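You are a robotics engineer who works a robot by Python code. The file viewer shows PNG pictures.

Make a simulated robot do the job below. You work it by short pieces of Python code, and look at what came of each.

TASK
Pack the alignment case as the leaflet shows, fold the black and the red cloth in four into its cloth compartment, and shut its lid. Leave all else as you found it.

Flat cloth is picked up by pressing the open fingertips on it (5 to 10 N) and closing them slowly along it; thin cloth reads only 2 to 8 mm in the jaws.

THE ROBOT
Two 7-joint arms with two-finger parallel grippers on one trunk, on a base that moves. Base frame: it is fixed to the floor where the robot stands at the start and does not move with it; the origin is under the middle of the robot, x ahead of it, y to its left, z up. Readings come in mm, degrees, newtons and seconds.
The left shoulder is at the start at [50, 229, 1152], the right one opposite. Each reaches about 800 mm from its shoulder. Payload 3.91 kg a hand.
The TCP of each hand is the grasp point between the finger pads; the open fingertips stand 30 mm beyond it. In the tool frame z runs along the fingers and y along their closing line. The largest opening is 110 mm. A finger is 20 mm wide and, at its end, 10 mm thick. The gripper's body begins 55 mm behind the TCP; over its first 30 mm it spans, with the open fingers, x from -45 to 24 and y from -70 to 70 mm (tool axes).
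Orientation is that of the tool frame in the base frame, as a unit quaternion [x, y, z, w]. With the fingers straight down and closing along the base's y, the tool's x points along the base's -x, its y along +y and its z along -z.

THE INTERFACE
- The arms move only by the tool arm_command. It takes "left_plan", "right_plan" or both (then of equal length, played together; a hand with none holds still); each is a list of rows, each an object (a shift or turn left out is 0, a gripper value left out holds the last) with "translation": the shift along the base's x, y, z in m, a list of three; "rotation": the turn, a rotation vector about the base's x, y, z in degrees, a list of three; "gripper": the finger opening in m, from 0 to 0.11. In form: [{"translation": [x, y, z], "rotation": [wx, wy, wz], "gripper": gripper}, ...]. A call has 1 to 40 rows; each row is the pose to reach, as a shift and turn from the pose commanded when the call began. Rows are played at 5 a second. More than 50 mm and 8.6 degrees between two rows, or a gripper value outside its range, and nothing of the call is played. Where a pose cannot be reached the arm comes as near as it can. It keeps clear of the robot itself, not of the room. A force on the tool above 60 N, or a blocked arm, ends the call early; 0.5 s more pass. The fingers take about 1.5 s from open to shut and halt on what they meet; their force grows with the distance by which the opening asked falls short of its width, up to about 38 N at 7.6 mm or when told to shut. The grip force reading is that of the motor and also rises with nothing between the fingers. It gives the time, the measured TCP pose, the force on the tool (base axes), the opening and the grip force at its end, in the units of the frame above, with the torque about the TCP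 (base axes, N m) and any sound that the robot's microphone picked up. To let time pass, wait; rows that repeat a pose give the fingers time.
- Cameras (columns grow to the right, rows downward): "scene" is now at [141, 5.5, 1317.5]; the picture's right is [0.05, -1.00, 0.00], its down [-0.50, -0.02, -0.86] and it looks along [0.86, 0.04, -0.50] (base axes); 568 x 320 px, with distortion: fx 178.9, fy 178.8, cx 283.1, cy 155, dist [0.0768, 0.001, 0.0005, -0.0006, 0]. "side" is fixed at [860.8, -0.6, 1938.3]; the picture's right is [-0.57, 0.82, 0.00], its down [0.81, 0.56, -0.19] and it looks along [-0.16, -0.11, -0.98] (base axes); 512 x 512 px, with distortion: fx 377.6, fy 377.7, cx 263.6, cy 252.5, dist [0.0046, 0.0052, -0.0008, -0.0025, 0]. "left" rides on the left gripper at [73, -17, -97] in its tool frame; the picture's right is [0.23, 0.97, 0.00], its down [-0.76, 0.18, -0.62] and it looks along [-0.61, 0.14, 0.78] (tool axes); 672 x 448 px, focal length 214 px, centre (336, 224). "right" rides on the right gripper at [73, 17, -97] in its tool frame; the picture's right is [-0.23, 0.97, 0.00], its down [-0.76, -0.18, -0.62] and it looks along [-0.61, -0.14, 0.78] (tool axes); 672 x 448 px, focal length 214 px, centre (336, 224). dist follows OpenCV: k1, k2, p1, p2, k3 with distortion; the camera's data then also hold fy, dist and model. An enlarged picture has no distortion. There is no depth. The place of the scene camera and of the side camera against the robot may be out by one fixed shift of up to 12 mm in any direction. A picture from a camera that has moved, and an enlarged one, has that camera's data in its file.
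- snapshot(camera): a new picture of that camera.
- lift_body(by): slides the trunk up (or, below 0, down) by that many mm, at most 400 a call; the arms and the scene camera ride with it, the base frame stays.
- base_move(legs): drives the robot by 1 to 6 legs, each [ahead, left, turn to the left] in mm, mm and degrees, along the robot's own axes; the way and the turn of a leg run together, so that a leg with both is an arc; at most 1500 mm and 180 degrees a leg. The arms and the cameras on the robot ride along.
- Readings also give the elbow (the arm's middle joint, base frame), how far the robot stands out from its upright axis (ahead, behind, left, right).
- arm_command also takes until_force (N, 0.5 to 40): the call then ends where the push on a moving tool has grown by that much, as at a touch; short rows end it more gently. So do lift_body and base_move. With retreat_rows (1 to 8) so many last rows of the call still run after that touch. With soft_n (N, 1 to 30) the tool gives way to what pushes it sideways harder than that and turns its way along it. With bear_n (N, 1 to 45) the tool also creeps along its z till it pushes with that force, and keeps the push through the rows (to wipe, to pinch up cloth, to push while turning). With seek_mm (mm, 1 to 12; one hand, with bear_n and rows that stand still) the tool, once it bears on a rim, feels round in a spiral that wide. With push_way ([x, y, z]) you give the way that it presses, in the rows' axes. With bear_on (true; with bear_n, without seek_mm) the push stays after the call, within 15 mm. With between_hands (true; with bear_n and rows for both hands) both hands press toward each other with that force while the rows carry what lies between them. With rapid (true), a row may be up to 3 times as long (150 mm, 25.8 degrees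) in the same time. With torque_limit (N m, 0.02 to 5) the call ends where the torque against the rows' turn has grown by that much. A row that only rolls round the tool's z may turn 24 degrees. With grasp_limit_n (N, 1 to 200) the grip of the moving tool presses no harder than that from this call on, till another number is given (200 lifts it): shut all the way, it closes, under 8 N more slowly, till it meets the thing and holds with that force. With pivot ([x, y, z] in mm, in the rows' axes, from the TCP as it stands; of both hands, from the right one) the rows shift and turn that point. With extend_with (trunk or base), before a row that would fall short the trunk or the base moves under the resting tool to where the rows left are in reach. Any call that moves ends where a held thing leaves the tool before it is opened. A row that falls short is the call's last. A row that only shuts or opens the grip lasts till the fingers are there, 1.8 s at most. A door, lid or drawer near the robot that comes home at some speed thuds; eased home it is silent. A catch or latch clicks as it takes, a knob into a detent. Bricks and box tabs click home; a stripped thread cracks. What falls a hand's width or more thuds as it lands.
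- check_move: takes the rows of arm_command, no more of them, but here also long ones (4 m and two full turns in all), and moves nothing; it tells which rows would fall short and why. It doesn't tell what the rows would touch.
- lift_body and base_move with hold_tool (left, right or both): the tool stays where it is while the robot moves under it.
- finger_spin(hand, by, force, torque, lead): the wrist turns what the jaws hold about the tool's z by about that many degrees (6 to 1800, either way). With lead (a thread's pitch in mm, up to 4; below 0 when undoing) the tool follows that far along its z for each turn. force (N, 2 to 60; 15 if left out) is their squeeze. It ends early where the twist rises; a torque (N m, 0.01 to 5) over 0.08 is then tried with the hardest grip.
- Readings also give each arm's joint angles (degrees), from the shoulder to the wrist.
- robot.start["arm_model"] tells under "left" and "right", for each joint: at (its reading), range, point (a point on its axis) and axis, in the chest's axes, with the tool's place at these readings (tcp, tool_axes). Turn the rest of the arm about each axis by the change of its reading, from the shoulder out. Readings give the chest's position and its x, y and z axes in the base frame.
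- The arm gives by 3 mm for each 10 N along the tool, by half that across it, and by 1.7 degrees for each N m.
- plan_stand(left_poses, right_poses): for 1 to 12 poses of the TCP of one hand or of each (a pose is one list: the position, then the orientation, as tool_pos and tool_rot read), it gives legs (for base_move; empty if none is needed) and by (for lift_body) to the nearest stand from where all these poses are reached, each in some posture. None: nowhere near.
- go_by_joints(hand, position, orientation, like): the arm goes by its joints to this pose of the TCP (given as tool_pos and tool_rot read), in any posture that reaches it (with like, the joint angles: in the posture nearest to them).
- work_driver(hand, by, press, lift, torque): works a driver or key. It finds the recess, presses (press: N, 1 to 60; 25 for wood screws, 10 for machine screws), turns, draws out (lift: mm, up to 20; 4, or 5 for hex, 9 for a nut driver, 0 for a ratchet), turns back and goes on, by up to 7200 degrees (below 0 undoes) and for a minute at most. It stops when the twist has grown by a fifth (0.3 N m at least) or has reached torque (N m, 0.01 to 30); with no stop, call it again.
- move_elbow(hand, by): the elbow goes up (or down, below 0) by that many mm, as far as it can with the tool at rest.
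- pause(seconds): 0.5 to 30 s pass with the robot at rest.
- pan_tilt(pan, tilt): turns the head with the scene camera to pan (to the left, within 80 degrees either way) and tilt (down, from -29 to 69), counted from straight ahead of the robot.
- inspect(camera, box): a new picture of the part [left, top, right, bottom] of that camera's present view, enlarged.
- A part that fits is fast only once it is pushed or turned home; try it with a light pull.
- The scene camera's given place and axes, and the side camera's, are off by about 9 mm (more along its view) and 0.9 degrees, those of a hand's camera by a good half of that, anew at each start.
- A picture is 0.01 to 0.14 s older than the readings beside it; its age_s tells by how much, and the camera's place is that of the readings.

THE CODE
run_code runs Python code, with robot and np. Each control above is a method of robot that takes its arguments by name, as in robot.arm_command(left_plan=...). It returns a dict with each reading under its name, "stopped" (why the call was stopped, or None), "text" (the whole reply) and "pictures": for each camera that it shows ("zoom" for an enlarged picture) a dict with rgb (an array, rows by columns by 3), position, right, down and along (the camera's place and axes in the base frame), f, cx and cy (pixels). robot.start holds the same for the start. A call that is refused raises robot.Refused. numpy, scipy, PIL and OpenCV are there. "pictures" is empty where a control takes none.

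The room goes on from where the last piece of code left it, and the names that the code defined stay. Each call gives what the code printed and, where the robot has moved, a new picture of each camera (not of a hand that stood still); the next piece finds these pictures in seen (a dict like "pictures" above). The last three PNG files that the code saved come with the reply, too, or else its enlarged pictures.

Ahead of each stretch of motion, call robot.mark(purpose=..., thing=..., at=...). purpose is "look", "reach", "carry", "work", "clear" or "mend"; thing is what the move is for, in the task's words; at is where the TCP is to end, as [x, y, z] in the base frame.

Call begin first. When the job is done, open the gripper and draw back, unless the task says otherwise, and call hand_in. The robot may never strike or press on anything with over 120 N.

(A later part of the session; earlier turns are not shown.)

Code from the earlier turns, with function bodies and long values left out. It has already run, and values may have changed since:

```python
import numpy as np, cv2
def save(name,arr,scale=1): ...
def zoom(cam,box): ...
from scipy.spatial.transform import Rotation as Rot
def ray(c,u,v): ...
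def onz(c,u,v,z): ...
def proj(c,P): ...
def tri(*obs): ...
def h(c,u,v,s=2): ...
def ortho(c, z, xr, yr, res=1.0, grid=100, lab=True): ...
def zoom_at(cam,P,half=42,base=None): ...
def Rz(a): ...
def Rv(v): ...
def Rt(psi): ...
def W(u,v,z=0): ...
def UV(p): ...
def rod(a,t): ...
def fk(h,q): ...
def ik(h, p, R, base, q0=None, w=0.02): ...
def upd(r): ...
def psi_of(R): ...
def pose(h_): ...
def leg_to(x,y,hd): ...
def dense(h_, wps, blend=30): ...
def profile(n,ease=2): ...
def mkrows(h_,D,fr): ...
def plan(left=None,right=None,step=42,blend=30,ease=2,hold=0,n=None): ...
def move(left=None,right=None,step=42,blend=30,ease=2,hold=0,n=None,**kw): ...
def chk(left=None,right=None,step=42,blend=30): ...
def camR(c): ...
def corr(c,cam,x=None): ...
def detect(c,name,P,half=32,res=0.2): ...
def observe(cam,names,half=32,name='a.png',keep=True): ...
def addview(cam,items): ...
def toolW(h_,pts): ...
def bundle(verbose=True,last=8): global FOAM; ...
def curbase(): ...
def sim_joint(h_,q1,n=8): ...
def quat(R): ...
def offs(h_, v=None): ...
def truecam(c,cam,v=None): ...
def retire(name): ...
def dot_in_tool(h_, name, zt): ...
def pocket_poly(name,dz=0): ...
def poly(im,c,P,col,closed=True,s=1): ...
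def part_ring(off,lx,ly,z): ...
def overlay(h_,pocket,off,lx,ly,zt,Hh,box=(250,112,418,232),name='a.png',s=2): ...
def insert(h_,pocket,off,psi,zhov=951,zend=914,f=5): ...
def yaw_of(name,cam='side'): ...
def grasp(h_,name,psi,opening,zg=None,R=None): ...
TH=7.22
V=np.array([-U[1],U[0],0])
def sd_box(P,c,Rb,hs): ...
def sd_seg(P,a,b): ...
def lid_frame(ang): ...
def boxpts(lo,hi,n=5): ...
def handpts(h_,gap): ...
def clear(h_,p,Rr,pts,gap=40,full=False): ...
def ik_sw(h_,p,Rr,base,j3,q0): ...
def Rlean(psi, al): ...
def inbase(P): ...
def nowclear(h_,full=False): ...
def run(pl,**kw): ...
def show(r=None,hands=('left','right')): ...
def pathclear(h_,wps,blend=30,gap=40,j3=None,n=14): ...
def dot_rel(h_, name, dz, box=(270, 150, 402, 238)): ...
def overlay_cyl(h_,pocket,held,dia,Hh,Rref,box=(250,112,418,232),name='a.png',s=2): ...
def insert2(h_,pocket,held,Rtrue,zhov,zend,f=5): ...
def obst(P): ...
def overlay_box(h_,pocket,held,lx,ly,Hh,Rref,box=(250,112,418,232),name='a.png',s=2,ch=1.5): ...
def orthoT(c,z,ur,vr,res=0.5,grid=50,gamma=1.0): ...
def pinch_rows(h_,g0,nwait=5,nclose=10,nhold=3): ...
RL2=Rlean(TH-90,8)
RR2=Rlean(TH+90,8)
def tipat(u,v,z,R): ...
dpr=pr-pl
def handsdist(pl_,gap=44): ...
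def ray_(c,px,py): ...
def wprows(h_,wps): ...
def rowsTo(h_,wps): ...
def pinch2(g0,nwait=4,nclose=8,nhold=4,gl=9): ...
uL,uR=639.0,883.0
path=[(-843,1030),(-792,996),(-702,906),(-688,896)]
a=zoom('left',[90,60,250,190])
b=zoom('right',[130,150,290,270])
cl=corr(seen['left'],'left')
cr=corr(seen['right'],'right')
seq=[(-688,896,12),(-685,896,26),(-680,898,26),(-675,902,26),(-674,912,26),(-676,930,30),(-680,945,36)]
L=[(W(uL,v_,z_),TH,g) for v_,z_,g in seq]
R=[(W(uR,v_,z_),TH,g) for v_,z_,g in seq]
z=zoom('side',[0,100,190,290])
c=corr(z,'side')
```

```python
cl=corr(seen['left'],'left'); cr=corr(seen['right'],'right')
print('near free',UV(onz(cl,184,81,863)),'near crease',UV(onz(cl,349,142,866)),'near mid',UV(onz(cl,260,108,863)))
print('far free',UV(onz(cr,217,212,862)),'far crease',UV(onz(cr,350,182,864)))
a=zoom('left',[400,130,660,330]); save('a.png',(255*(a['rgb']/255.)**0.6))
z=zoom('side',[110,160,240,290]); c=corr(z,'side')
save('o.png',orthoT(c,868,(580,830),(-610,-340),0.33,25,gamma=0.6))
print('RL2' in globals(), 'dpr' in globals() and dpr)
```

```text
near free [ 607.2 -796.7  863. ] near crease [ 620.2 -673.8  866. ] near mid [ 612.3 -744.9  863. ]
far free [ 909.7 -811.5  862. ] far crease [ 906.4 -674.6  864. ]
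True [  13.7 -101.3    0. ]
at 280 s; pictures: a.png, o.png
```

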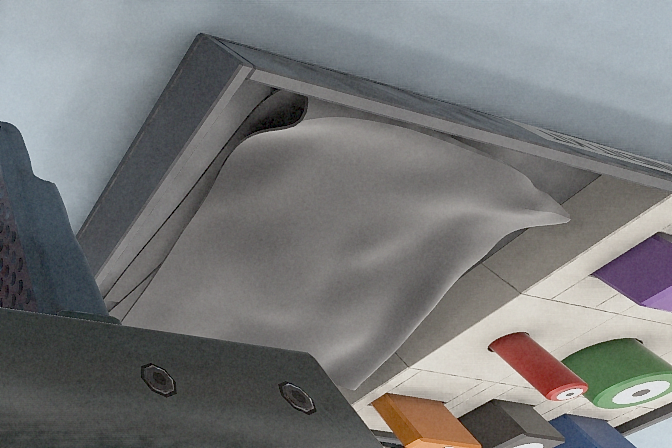

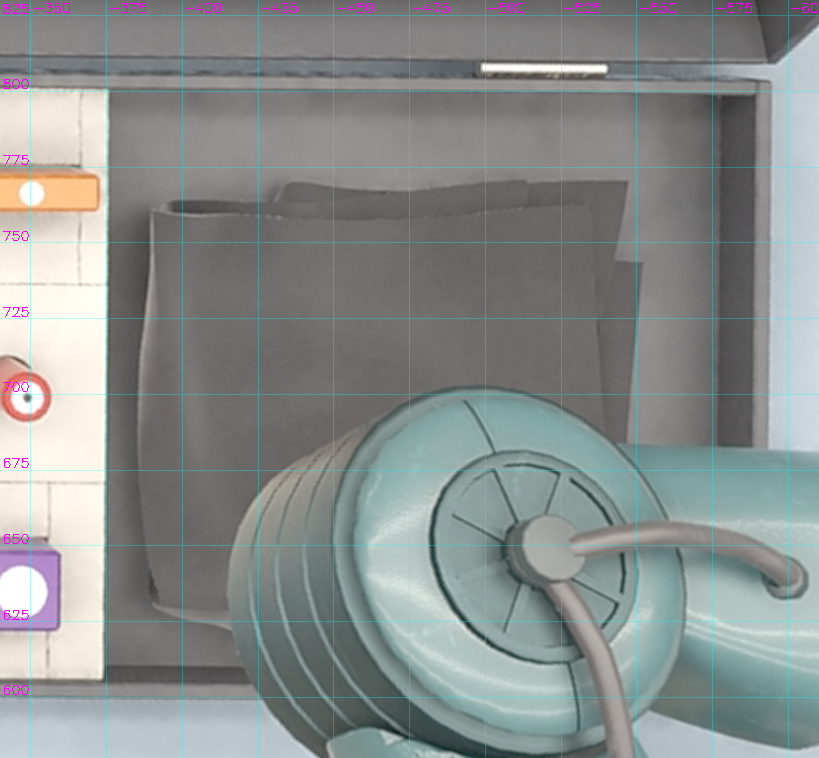

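```python
um=764.5; vA,vB=-696,-791
L=[(W(665,-680,950),Rlean(TH-35,3),46),(W(735,-685,935),Rlean(TH-82,7),56),(tipat(um,vA,890,RL2),RL2,56),(tipat(um,vA,869,RL2),RL2,56)]
R=[(W(872,-765,950),Rlean(TH+35,3),46),(W(800,-812,935),Rlean(TH+82,7),56),(tipat(um,vB,890,RR2),RR2,56),(tipat(um,vB,869,RR2),RR2,56)]
pl=plan(L,R,step=34,blend=22,ease=3)
print(len(pl['left_plan']),handsdist(pl,56), robot.check_move(**pl)['text'])
pathclear('left',L,gap=56,n=7); pathclear('right',R,gap=56,n=7)
print(max(np.linalg.norm((Rot.from_rotvec(np.radians(b['rotation']))*Rot.from_rotvec(np.radians(a['rotation'])).inv()).as_rotvec())*57.3 for k in pl for a,b in zip(pl[k][:-1],pl[k][1:])))
```

```text
19 25.5742287015037 every row is in reach
    [ 638.6 -680.7  945.8] 0 [ 70.  17. -98. 120.  66. -88. 105.] {'finger-table': 58, 'body-table': 143, 'fore-lid': 168}
    [ 650.4 -680.4  947.7] 0 [ 71.  17. -98. 119.  66. -87.  88.] {'finger-table': 59, 'body-table': 144, 'finger-lid': 150}
    [ 662.2 -680.1  949.5] 0 [ 72.  18. -98. 118.  66. -86.  71.] {'finger-table': 61, 'finger-lid': 135, 'body-lid': 138}
    [ 682.5 -681.3  946.2] 0 [ 72.  19. -98. 115.  66. -82.  51.] {'finger-table': 57, 'finger-lid': 118, 'body-lid': 119}
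    [ 705.8 -682.9  941.3] 0 [ 73.  20. -98. 111.  68. -78.  31.] {'finger-table': 52, 'body-lid': 99, 'finger-lid': 101}
    [ 729.1 -684.6  936.3] 0 [ 74.  20. -98. 106.  70. -75.  10.] {'finger-table': 47, 'body-lid': 78, 'finger-lid': 94}
    [ 764.5 -691.8  898.7] 0 [ 70.  18. -98.  94.  71. -70. -11.] {'finger-table': 10, 'body-lid': 72, 'cam-lid': 74}
    [ 883.  -681.   945.5] 0 [ 75.   6. -89.  63.  77. -82.  59.] {'body-lid': 26, 'flange-lid': 51, 'finger-lid': 54}
    [ 878.1 -718.6  947.5] 0 [ 74.  13. -89.  72.  76. -81.  44.] {'finger-table': 59, 'body-lid': 60, 'flange-lid': 90}
    [ 873.  -755.9  949.5] 0 [ 74.  21. -89.  80.  75. -80.  28.] {'finger-table': 61, 'body-lid': 100, 'finger-lid': 129}
    [ 853.7 -776.9  946.2] 0 [ 73.  27. -89.  87.  75. -79.  14.] {'finger-table': 57, 'body-lid': 135, 'body-table': 141}
    [ 829.8 -792.5  941.2] 0 [ 72.  32. -89.  94.  74. -77.   0.] {'finger-table': 52, 'body-table': 135, 'cam-table': 162}
    [ 805.9 -808.1  936.2] 0 [ 70.  37. -89. 100.  74. -75. -14.] {'finger-table': 47, 'body-table': 130, 'cam-table': 154}
    [ 764.5 -795.2  898.7] 0 [ 63.  38. -89. 105.  68. -73. -22.] {'finger-table': 10, 'body-table': 92, 'cam-table': 114}
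5.898183825533795
at 280 s; pictures: scene, side
```

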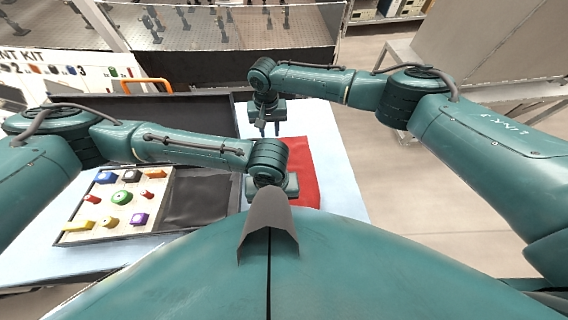

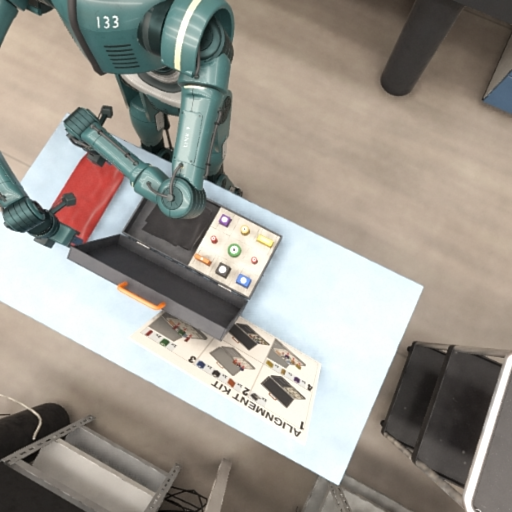

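```python
robot.mark(purpose='reach',thing='red cloth: middle of the strip, for the second fold',at=tipat(um,vA,862,RL2).tolist())
r=run(pl); show()
z=zoom('side',[0,100,190,290]); c=corr(z,'side')
save('o.png',orthoT(c,863,(540,1000),(-960,-560),0.5,50))
```

```text
t 284.7 base uv [ 362.1 -686.7] 0.1 chest z 1263.0
  left pos [845.6, -590.2, 898.1] uv [ 764.7 -691.8] psi -83.1 tilt 7.7 F [-0.4, 0.1, -0.1] M [-0.01, -0.05, 0.02] gap 57.1 gf 0.1 
     q [75.6, 16.5, -105.1, 93.8, 75.4, -64.7, -9.1] elb [ 703.9 -387.6 1183. ]
  right pos [858.0, -692.1, 897.7] uv [ 764.2 -794.4] psi 97.2 tilt 8.0 F [-0.7, -0.9, 0.3] M [0.11, -0.07, -0.02] gap 55.7 gf 0.0 
     q [70.0, 37.2, -98.3, 104.5, 71.4, -67.2, -19.4] elb [  654.6 -1087.8  1172.1]
at 285 s; pictures: scene, right, left, side, o.png
```

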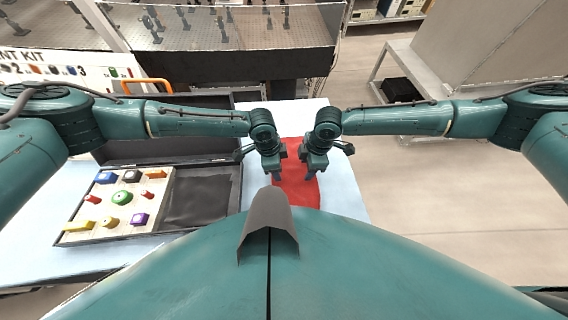

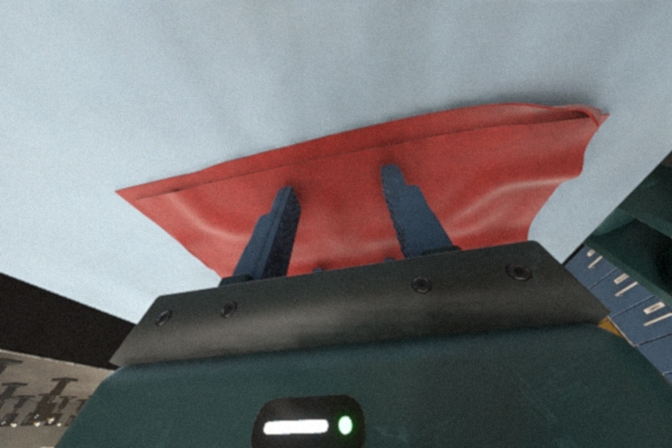

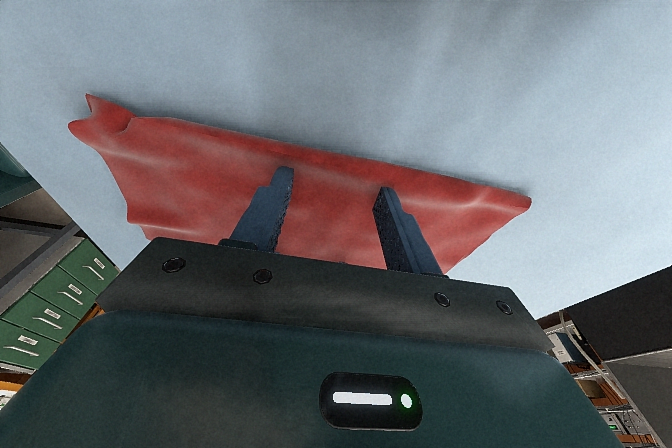

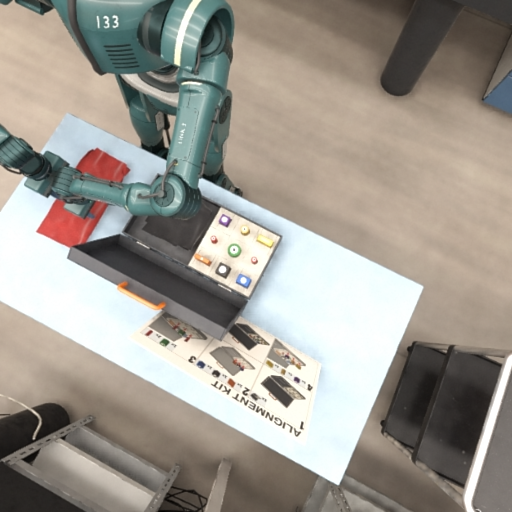

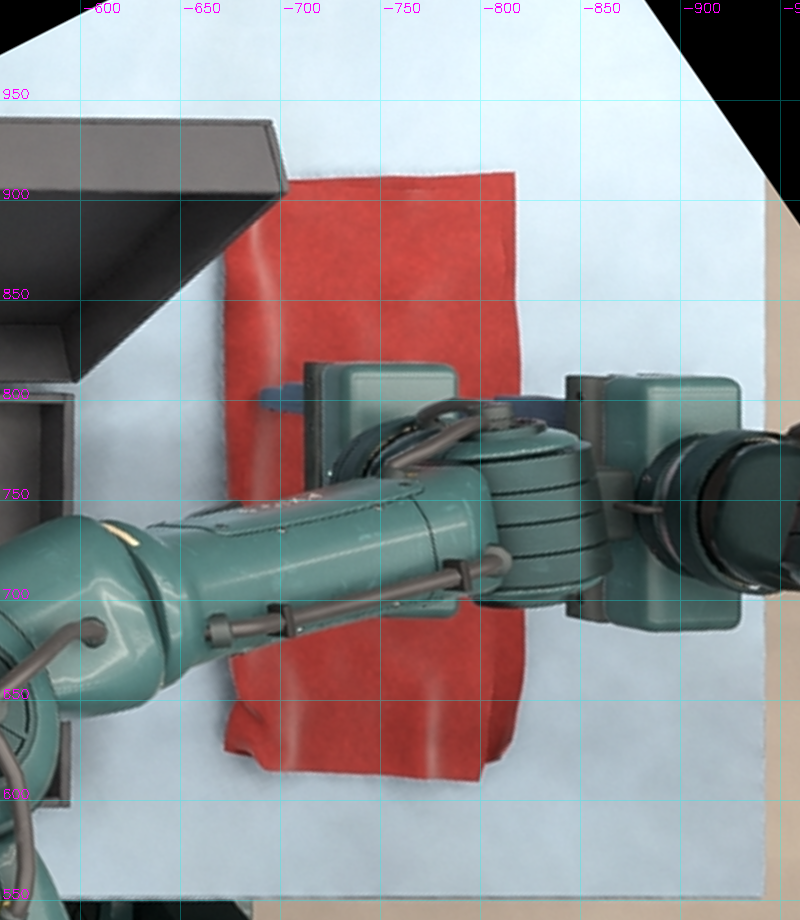

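```python
robot.mark(purpose='work',thing='red cloth: pinch the strip',at=tipat(um,vA,862,RL2).tolist())
r=run(dict(left_plan=pinch2(56,nwait=5,nclose=9,gl=12),right_plan=pinch2(56,nwait=5,nclose=9,gl=12)),bear_n=8); show()
```

```text
t 294.8 base uv [ 362.1 -686.7] 0.1 chest z 1262.9
  left pos [845.9, -592.5, 890.7] uv [ 764.7 -694.1] psi -83.0 tilt 8.2 F [-1.1, -0.7, 7.6] M [0.05, -0.04, 0.01] gap 3.6 gf 37.8 
     q [74.5, 16.1, -105.1, 92.7, 74.6, -63.8, -9.5] elb [ 702.5 -389.5 1177. ]
  right pos [858.0, -690.0, 892.6] uv [ 764.5 -792.4] psi 97.3 tilt 8.1 F [-1.1, 0.2, 8.0] M [0.0, -0.05, -0.02] gap 3.9 gf 9.3 
     q [69.2, 36.8, -98.3, 103.7, 70.7, -66.7, -19.7] elb [  653.8 -1084.7  1168.1]
at 295 s; pictures: scene, right, left, side
```

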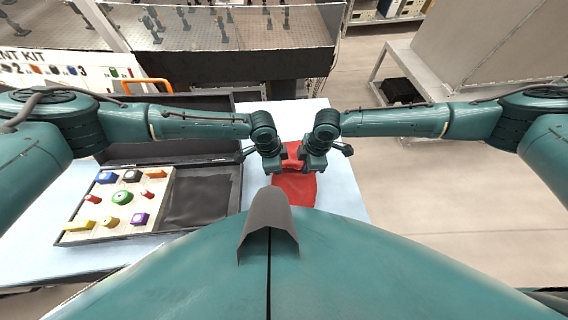

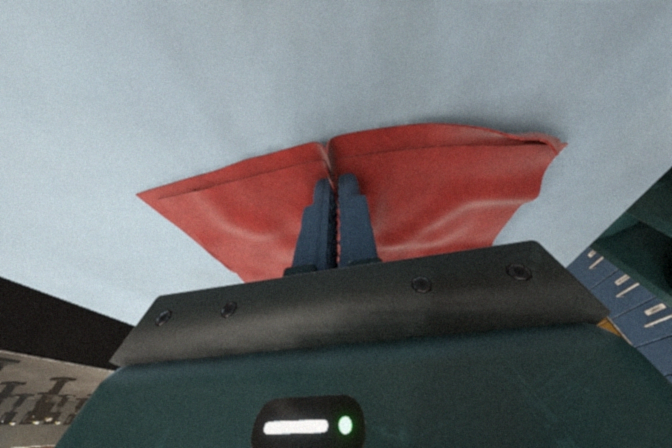

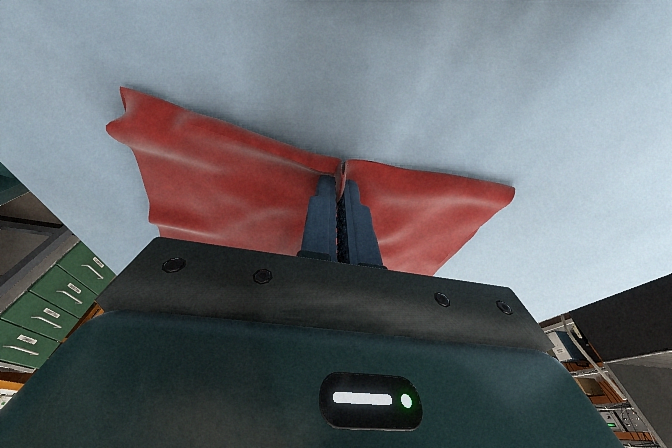

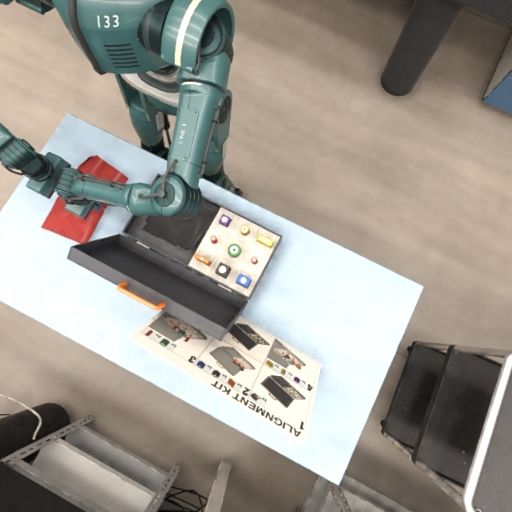

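```python
pA,_=pose('left'); pB,_=pose('right'); dpr=pB-pA; dpr[2]=0
d=UV(dpr); print(d); dpr=W(0,d[1]+0.5,0)
robot.mark(purpose='carry',thing='red cloth: second fold, into the cloth compartment',at=tipat(658,-425,890,RL2).tolist())
tl=[tipat(764.5,-697,930,RL2),tipat(764.5,-690,1045,RL2),tipat(768,-520,1052,RL2),tipat(790,-425,1044,RL2)]
L=[(p,RL2,None) for p in tl]; R=[(p+dpr,RR2,None) for p in tl]
pl=plan(L,R,step=26,blend=35,ease=3)
print(len(pl['left_plan']),handsdist(pl,4), robot.check_move(**pl)['text'])
pathclear('left',L,gap=4,n=7); pathclear('right',R,gap=4,n=7)
tl2=tl+[tipat(792,-425,1005,RL2),tipat(760,-425,985,RL2),tipat(672,-425,900,RL2),tipat(657,-425,890,RL2)]
print(robot.check_move(left_plan=wprows('left',[(p,RL2,0) for p in tl2]),right_plan=wprows('right',[(p+dpr,RR2,0) for p in tl2]))['text'])
```

```text
[ -0.2 -98.2   0. ]
21 19.04519562525744 every row is in reach
    [ 764.7 -694.1  890.7] 0 [  75.   16. -105.   93.   75.  -64.   -9.] {'finger-table': 1, 'cam-lid': 70, 'body-lid': 73}
    [ 764.5 -692.2  965.9] 0 [  86.   18. -105.   99.   84.  -67.   -7.] {'finger-table': 77, 'body-lid': 81, 'cam-lid': 102}
    [ 764.5 -687.9 1041.1] 0 [  98.   19. -105.  103.   96.  -68.   -8.] {'body-lid': 94, 'finger-lid': 122, 'flange-lid': 129}
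    [ 765.4 -644.3 1076.4] 0 [ 103.   27. -105.  108.  100.  -70.  -12.] {'body-lid': 82, 'finger-lid': 104, 'flange-lid': 136}
    [ 766.9 -569.1 1079.5] 0 [ 104.   41. -105.  114.  100.  -73.  -20.] {'body-lid': 78, 'finger-lid': 89, 'flange-lid': 134}
    [ 773.1 -494.5 1079.8] 0 [ 103.   53. -105.  115.  100.  -76.  -31.] {'body-lid': 74, 'finger-lid': 83, 'body-handle': 90}
    [ 790.  -420.8 1073.7] 0 [ 102.   62. -105.  110.   99.  -78.  -44.] {'body-lid': 58, 'finger-lid': 65, 'body-handle': 66}
    [ 764.5 -792.4  892.6] 0 [ 69.  37. -98. 104.  71. -67. -20.] {'finger-table': 3, 'body-table': 85, 'cam-table': 108}
    [ 764.5 -790.   967.5] 0 [ 80.  39. -98. 110.  80. -72. -17.] {'finger-table': 78, 'body-table': 161, 'cam-table': 183}
    [ 764.5 -785.5 1042.4] 0 [ 92.  39. -98. 113.  91. -75. -16.] {'finger-table': 153, 'body-lid': 195, 'finger-lid': 201}
    [ 765.4 -741.1 1076.5] 0 [ 98.  31. -98. 110.  96. -76. -12.] {'body-lid': 162, 'finger-lid': 168, 'finger-table': 187}
    [ 766.9 -666.2 1079.5] 0 [ 98.  17. -98. 101.  98. -75.  -7.] {'body-lid': 105, 'finger-lid': 112, 'flange-lid': 159}
    [ 773.1 -591.9 1079.8] 0 [ 98.   3. -98.  88.  99. -75.  -7.] {'body-lid': 78, 'finger-lid': 84, 'flange-lid': 133}
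    [ 790.  -518.6 1073.7] 0 [ 96. -12. -98.  67. 101. -76. -12.] {'body-lid': 58, 'finger-lid': 65, 'body-handle': 99}
every row is in reach
at 295 s; pictures: scene, side
```

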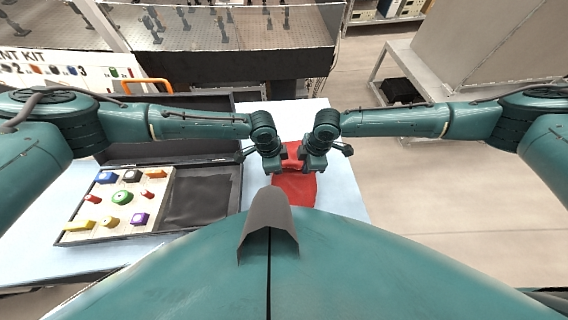

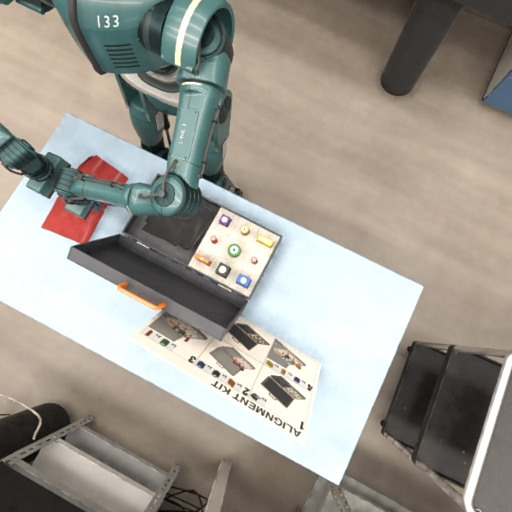

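```python
r=run(pl); show()
zs=zoom('scene',[130,90,290,220]); save('a.png',zs['rgb'],1.5)
```

```text
t 299.4 base uv [ 362.1 -686.7] 0.1 chest z 1268.3
  left pos [835.8, -317.9, 1069.0] uv [ 789.2 -420.4] psi -82.7 tilt 7.9 F [-0.2, -3.3, -0.8] M [-0.03, -0.06, 0.0] gap 3.4 gf 38.3 
     q [89.2, 63.2, -91.0, 109.9, 94.6, -82.9, -43.4] elb [ 569.4 -190.2 1265.7]
  right pos [848.3, -414.8, 1070.7] uv [ 789.4 -518.1] psi 96.9 tilt 7.9 F [-0.5, 2.7, 0.2] M [0.2, -0.03, 0.0] gap 3.9 gf 8.2 
     q [86.3, -11.4, -86.9, 67.4, 87.0, -84.4, -11.2] elb [ 711.8 -834.3 1250. ]
at 300 s; pictures: scene, right, left, side, a.png
```

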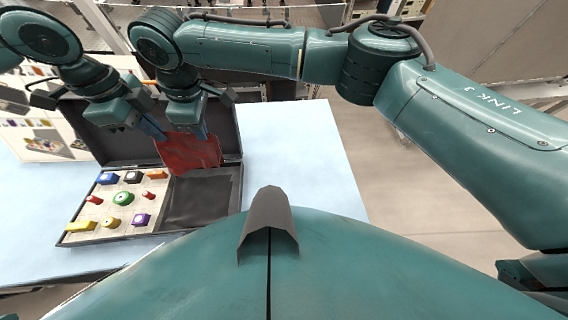

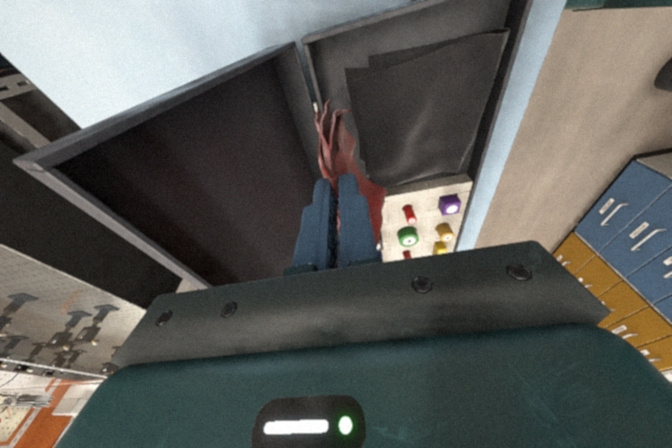

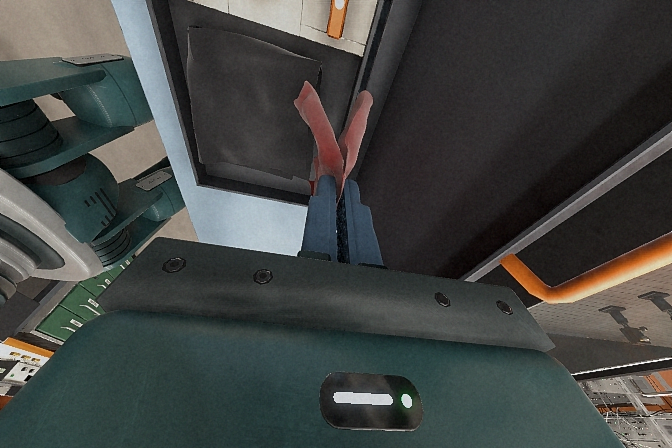

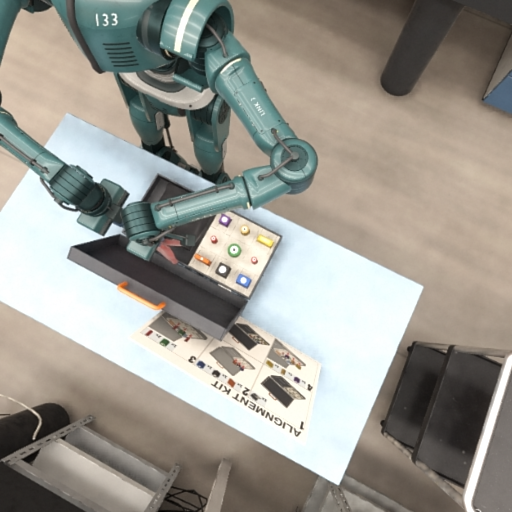

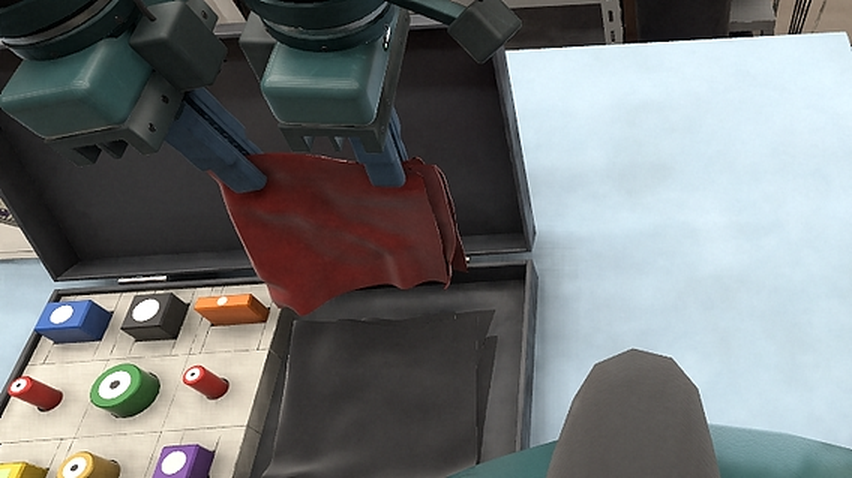

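```python
zl=zoom('left',[260,60,410,210]); zsd=zoom('side',[140,215,210,285]); zr=zoom('right',[270,80,420,230])
save('a.png',(255*(zl['rgb']/255.)**0.7)); save('b.png',zsd['rgb']); save('c.png',(255*(zr['rgb']/255.)**0.7))
print(zl['rgb'].shape,zsd['rgb'].shape,zr['rgb'].shape)
cl=corr(seen['left'],'left'); cr=corr(seen['right'],'right'); cz=corr(zs,'scene'); cs=corr(seen['side'],'side')
P,e=tri((cl,305,83),(cz,303/1.5,317/1.5)); print('near half left corner',UV(P),e)
P,e=tri((cl,365,92),(cs,176,264)); print('far half left corner',UV(P),e)
P,e=tri((cr,316,108),(cz,466/1.5,271/1.5)); print('far half right corner',UV(P),e)
P,e=tri((cr,345,110),(cz,447/1.5,288/1.5)); print('near half right corner',UV(P),e)
```

```text
(448, 672, 3) (512, 512, 3) (448, 672, 3)
near half left corner [ 748.7 -402.6  907.4] [2.0, 2.0]
far half left corner [ 813.1 -404.3  873.1] [1.7, 1.7]
far half right corner [ 811.8 -514.2  862.6] [2.9, 2.9]
near half right corner [ 776.9 -511.3  892.5] [0.9, 0.9]
at 300 s; pictures: a.png, b.png, c.png
```

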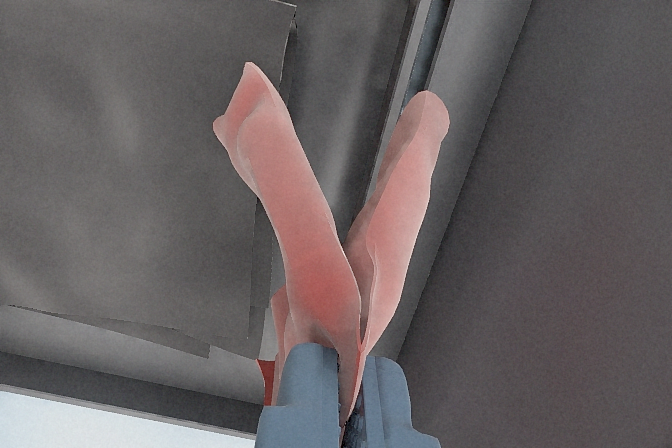

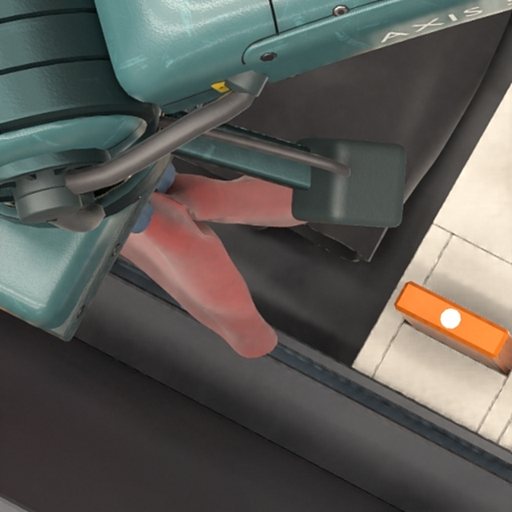

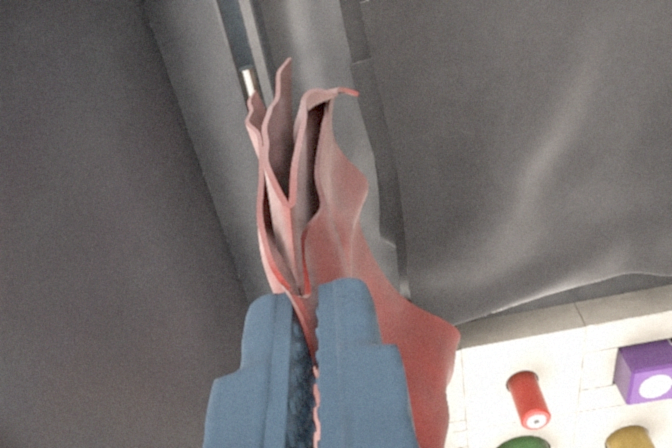

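```python
dpr=W(0,-96.8,0)
def two(seq,v0=-425,g=None):
    L=[];R=[]
    for s in seq:
        u_,z_,al=s[:3]; gg=s[3] if len(s)>3 else g
        Q=Rv(-al*V); RA=Q@RL2; RB=Q@RR2; p=tipat(u_,v0,z_,RA)
        L.append((p,RA,gg)); R.append((p+dpr,RB,gg))
    return L,R
L,R=two([(818,1036,20)])
chk(L,R,step=20)
La,Ra=two([(818,1036,20),(812,1003,20),(765,996,17),(715,955,10),(672,903,3),(657,890,0)],g=0)
print(robot.check_move(left_plan=wprows('left',La),right_plan=wprows('right',Ra))['text'])
pathclear('left',La,gap=4,n=9,blend=10); pathclear('right',Ra,gap=4,n=9,blend=10)
```

```text
8 rows: every row is in reach
every row is in reach
    [ 789.2 -420.4 1069. ] 0 [ 89.  63. -91. 110.  95. -83. -44.] {'body-lid': 55, 'finger-lid': 64, 'body-handle': 64}
    [ 796.2 -420.6 1067.1] 0 [ 89.  65. -91. 114.  88. -77. -42.] {'finger-lid': 54, 'body-lid': 61, 'body-handle': 67}
    [ 803.2 -420.7 1065.2] 0 [ 87.  68. -91. 118.  81. -72. -40.] {'finger-lid': 45, 'body-lid': 66, 'body-handle': 71}
    [ 805.3 -420.8 1049.9] 0 [ 84.  69. -91. 120.  73. -67. -37.] {'finger-lid': 36, 'body-lid': 60, 'body-handle': 70}
    [ 779.3 -420.8 1027.7] 0 [ 79.  72. -91. 124.  70. -65. -35.] {'finger-lid': 50, 'body-lid': 68, 'body-handle': 86}
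    [ 742.  -420.8 1012.1] 0 [ 76.  75. -91. 129.  70. -66. -34.] {'finger-lid': 78, 'body-lid': 89, 'body-handle': 113}
    [ 710.6 -420.8  984.3] 0 [ 71.  76. -91. 131.  69. -66. -33.] {'finger-table': 93, 'finger-lid': 96, 'body-lid': 99}
    [ 684.6 -420.8  951.2] 0 [ 64.  76. -91. 130.  67. -65. -33.] {'finger-table': 61, 'body-lid': 102, 'finger-lid': 109}
    [ 657.  -420.8  919.7] 0 [ 58.  75. -91. 129.  67. -64. -33.] {'finger-table': 31, 'body-lid': 107, 'body-table': 113}
    [ 789.4 -518.1 1070.7] 0 [ 86. -11. -87.  68.  87. -84. -11.] {'body-lid': 56, 'finger-lid': 65, 'body-handle': 98}
    [ 796.3 -517.9 1068.2] 0 [ 85. -10. -87.  72.  78. -83.  -8.] {'finger-lid': 55, 'body-lid': 61, 'body-handle': 100}
    [ 803.3 -517.7 1065.6] 0 [ 84. -10. -87.  76.  69. -83.  -5.] {'finger-lid': 45, 'body-lid': 67, 'body-handle': 104}
    [ 805.3 -517.6 1049.8] 0 [ 80. -10. -87.  79.  60. -84.  -3.] {'finger-lid': 36, 'body-lid': 60, 'body-handle': 103}
    [ 779.3 -517.6 1027.7] 0 [ 75.  -9. -87.  82.  56. -86.  -0.] {'finger-lid': 50, 'body-lid': 68, 'body-handle': 112}
    [ 742.  -517.6 1012.1] 0 [ 72.  -9. -87.  87.  56. -88.   3.] {'finger-lid': 78, 'body-lid': 89, 'finger-table': 120}
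    [ 710.6 -517.6  984.3] 0 [ 66. -10. -87.  88.  55. -89.   5.] {'finger-table': 93, 'finger-lid': 96, 'body-lid': 99}
    [ 684.6 -517.6  951.2] 0 [ 60. -10. -87.  88.  53. -89.   4.] {'finger-table': 61, 'body-lid': 102, 'finger-lid': 109}
    [ 657.  -517.6  919.7] 0 [ 53.  -9. -87.  86.  53. -88.   3.] {'finger-table': 31, 'body-lid': 107, 'body-table': 113}
at 300 s; pictures: scene, side
```

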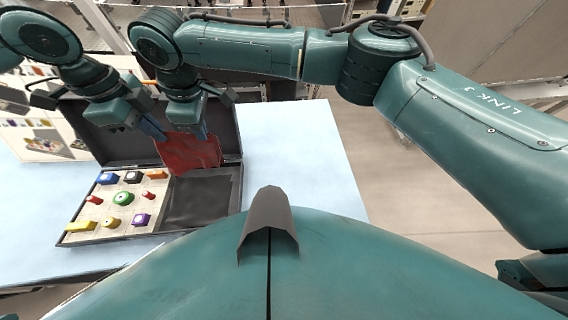

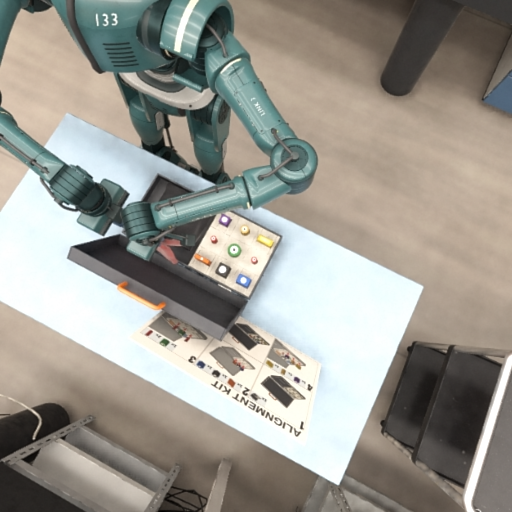

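```python
L,R=two([(818,1027,20)])
r=move(L,R,step=18); show()
zs=zoom('scene',[130,90,290,220]); save('a.png',zs['rgb'],1.5)
zl=zoom('left',[220,0,445,200]); save('b.png',(255*(zl['rgb']/255.)**0.7))
zr=zoom('right',[240,0,465,200]); save('c.png',(255*(zr['rgb']/255.)**0.7))
```

```text
t 302.1 base uv [ 362.1 -686.7] 0.1 chest z 1268.3
  left pos [854.0, -316.3, 1055.4] uv [ 807.5 -421.1] psi -85.7 tilt 21.4 F [0.0, -2.9, -0.6] M [-0.05, 0.02, -0.01] gap 3.4 gf 37.7 
     q [85.0, 69.3, -91.3, 120.0, 74.8, -67.1, -38.2] elb [ 540.5 -174.5 1256.2]
  right pos [867.0, -412.9, 1055.2] uv [ 808.2 -518.6] psi 100.1 tilt 21.2 F [-0.5, 2.3, 0.5] M [0.18, -0.01, 0.05] gap 3.9 gf 8.2 
     q [88.1, -9.7, -94.6, 78.2, 69.3, -76.9, -0.5] elb [ 713.7 -843.5 1257.1]
at 303 s; pictures: scene, right, left, side, a.png, b.png, c.png
```

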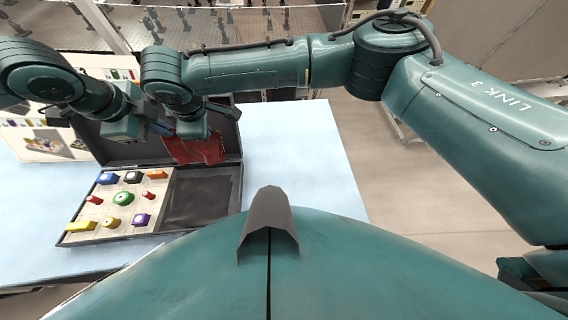

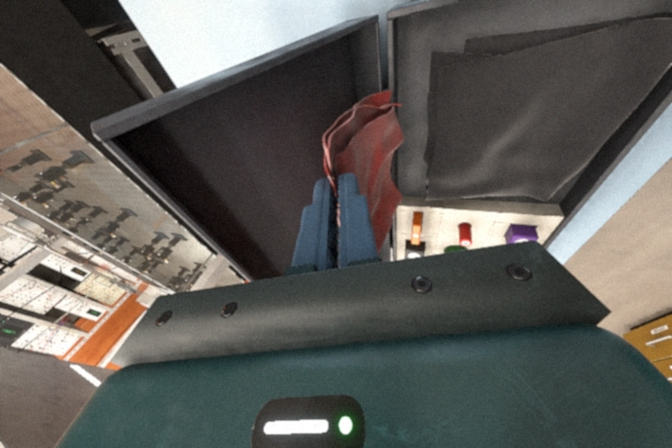

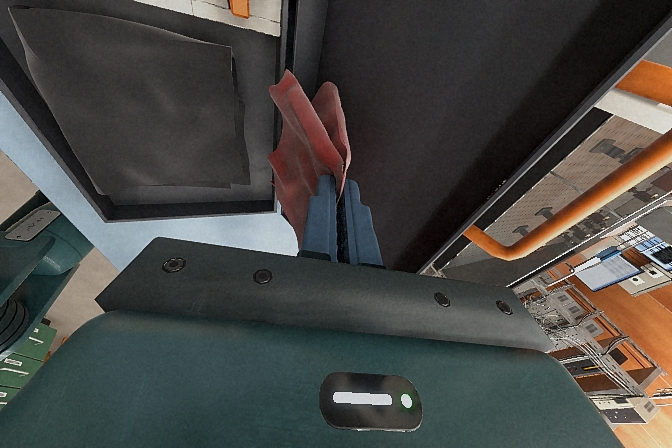

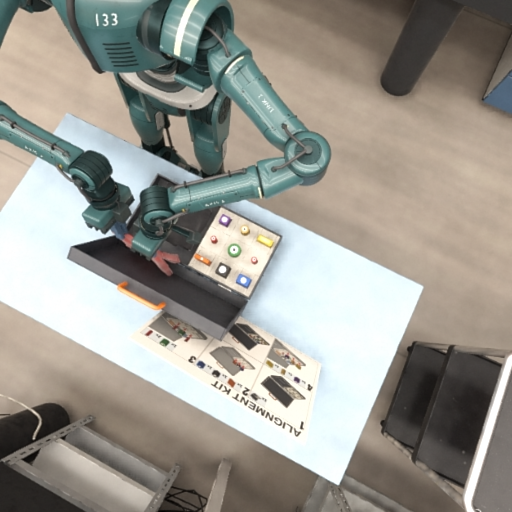

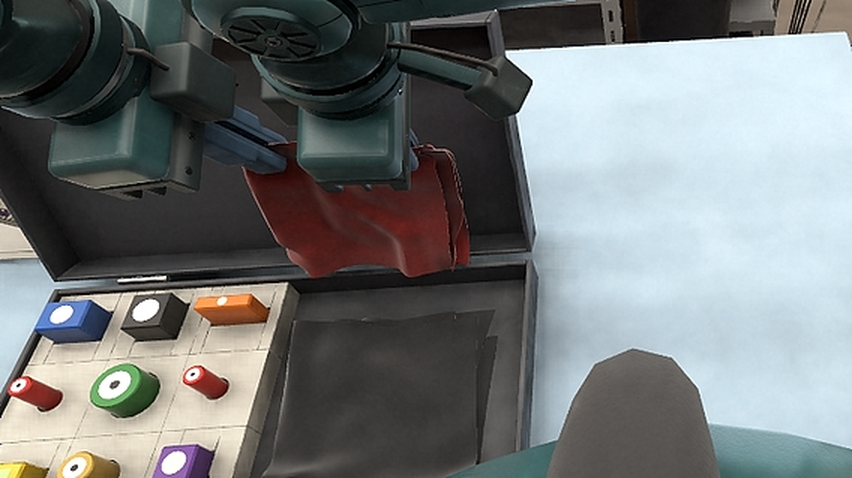

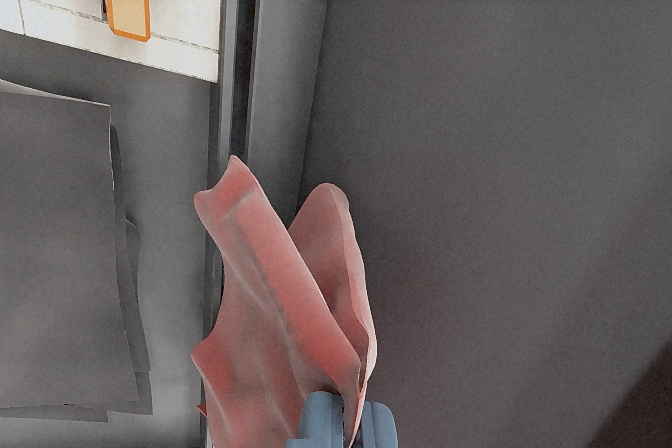

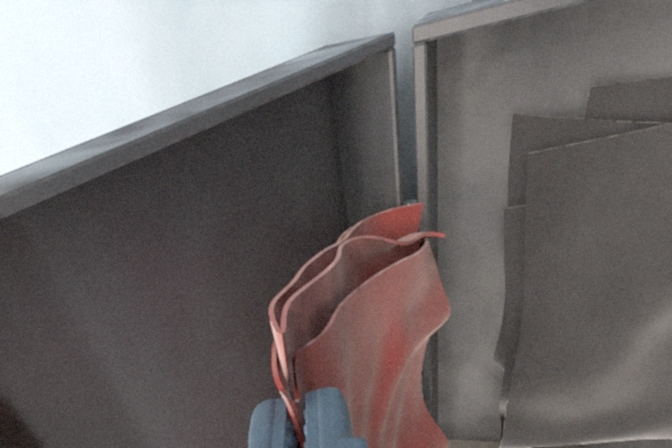

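```python
L,R=two([(811,1010,20),(807,998,20),(765,993,18),(715,955,12),(673,904,4),(658,891,1)])
r=move(L,R,step=15,blend=10,ease=2); show()
zs=zoom('scene',[130,130,290,260]); save('a.png',zs['rgb'],1.5)
z=zoom('side',[110,160,240,290]); c=corr(z,'side')
save('o.png',orthoT(c,875,(580,830),(-610,-340),0.33,25,gamma=0.6))
```

```text
t 306.4 base uv [ 362.1 -686.7] 0.1 chest z 1267.8
  left pos [705.5, -335.3, 920.5] uv [ 657.8 -421.3] psi -82.6 tilt 8.0 F [-0.2, -2.8, -0.5] M [-0.03, -0.08, 0.01] gap 3.4 gf 37.7 
     q [68.0, 75.0, -102.6, 129.8, 65.4, -61.1, -30.2] elb [ 502.5 -163.6 1226.1]
  right pos [717.1, -431.0, 919.9] uv [ 657.2 -517.7] psi 97.4 tilt 8.3 F [-0.2, 2.4, 0.4] M [0.14, -0.04, -0.01] gap 3.9 gf 7.9 
     q [71.6, -11.2, -103.8, 87.2, 68.7, -71.9, 13.0] elb [ 695.4 -836.2 1167.9]
at 306 s; pictures: scene, right, left, side, a.png, o.png
```

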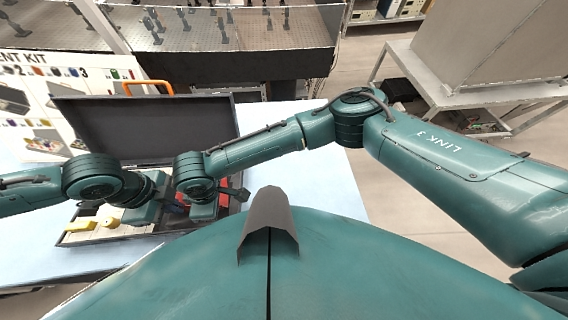

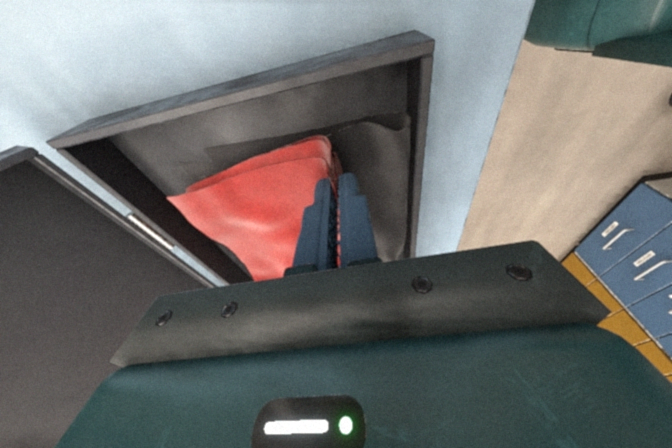

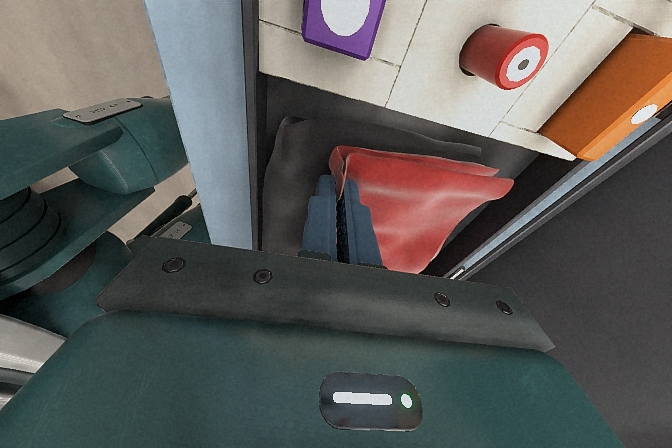

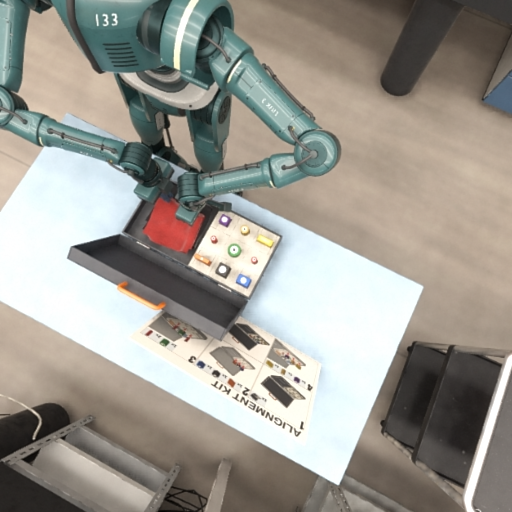

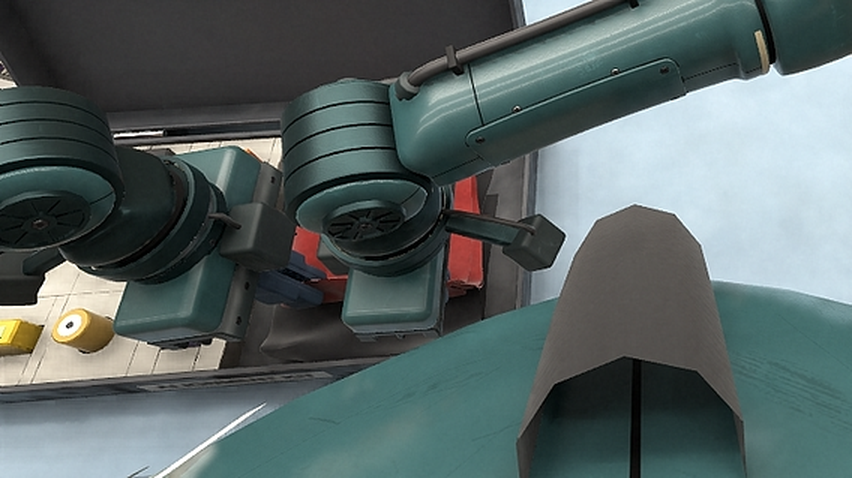

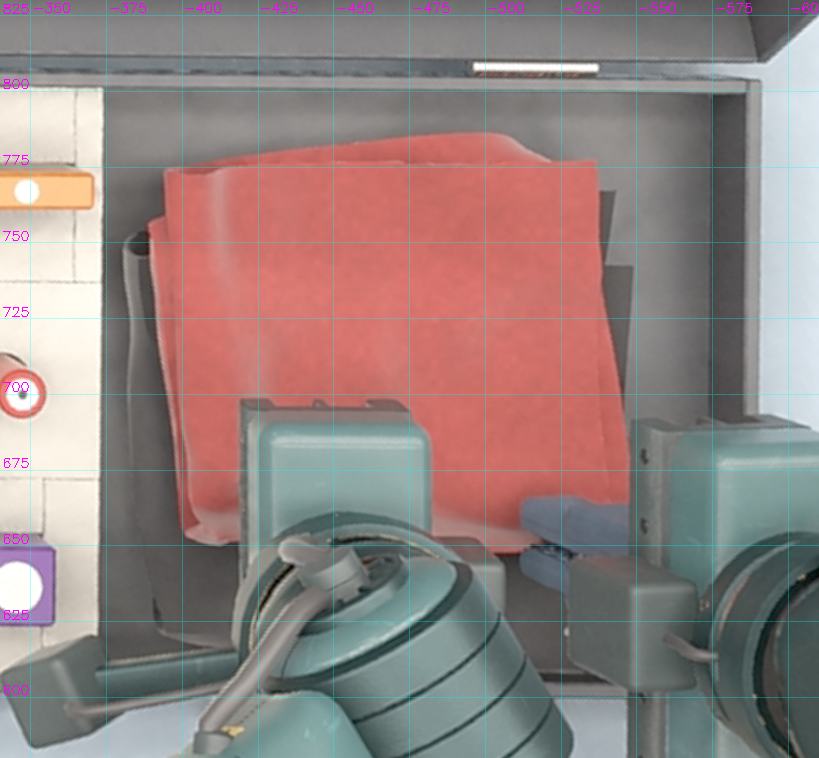

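```python
robot.mark(purpose='clear',thing='red cloth: let go',at=tipat(655,-425,950,RL2).tolist())
L,R=two([(658,890,1,12),(655,890,1,26),(650,892,1,26),(645,897,1,26),(644,908,1,26),(648,928,1,28),(655,948,1,30),(658,956,1,30)])
r=run(dict(left_plan=wprows('left',L),right_plan=wprows('right',R))); show()
z=zoom('side',[110,160,240,290]); c=corr(z,'side')
save('o.png',orthoT(c,880,(580,830),(-610,-340),0.33,25,gamma=0.7))
```

```text
t 308.5 base uv [ 362.1 -686.6] 0.1 chest z 1267.8
  left pos [705.7, -333.7, 985.7] uv [ 658.2 -419.7] psi -82.9 tilt 7.8 F [-0.4, -0.1, -0.3] M [0.01, -0.04, 0.02] gap 28.6 gf 0.0 
     q [74.4, 79.4, -95.8, 135.5, 76.1, -70.4, -32.9] elb [ 485.1 -156.2 1245. ]
  right pos [718.5, -431.9, 985.7] uv [ 658.5 -518.8] psi 97.4 tilt 7.9 F [-0.5, -0.4, -0.1] M [0.03, -0.08, -0.02] gap 28.8 gf 0.1 
     q [77.0, -10.3, -96.5, 91.6, 74.8, -78.8, 13.2] elb [ 705.1 -840.2 1198. ]
at 308 s; pictures: scene, right, left, side, o.png
```

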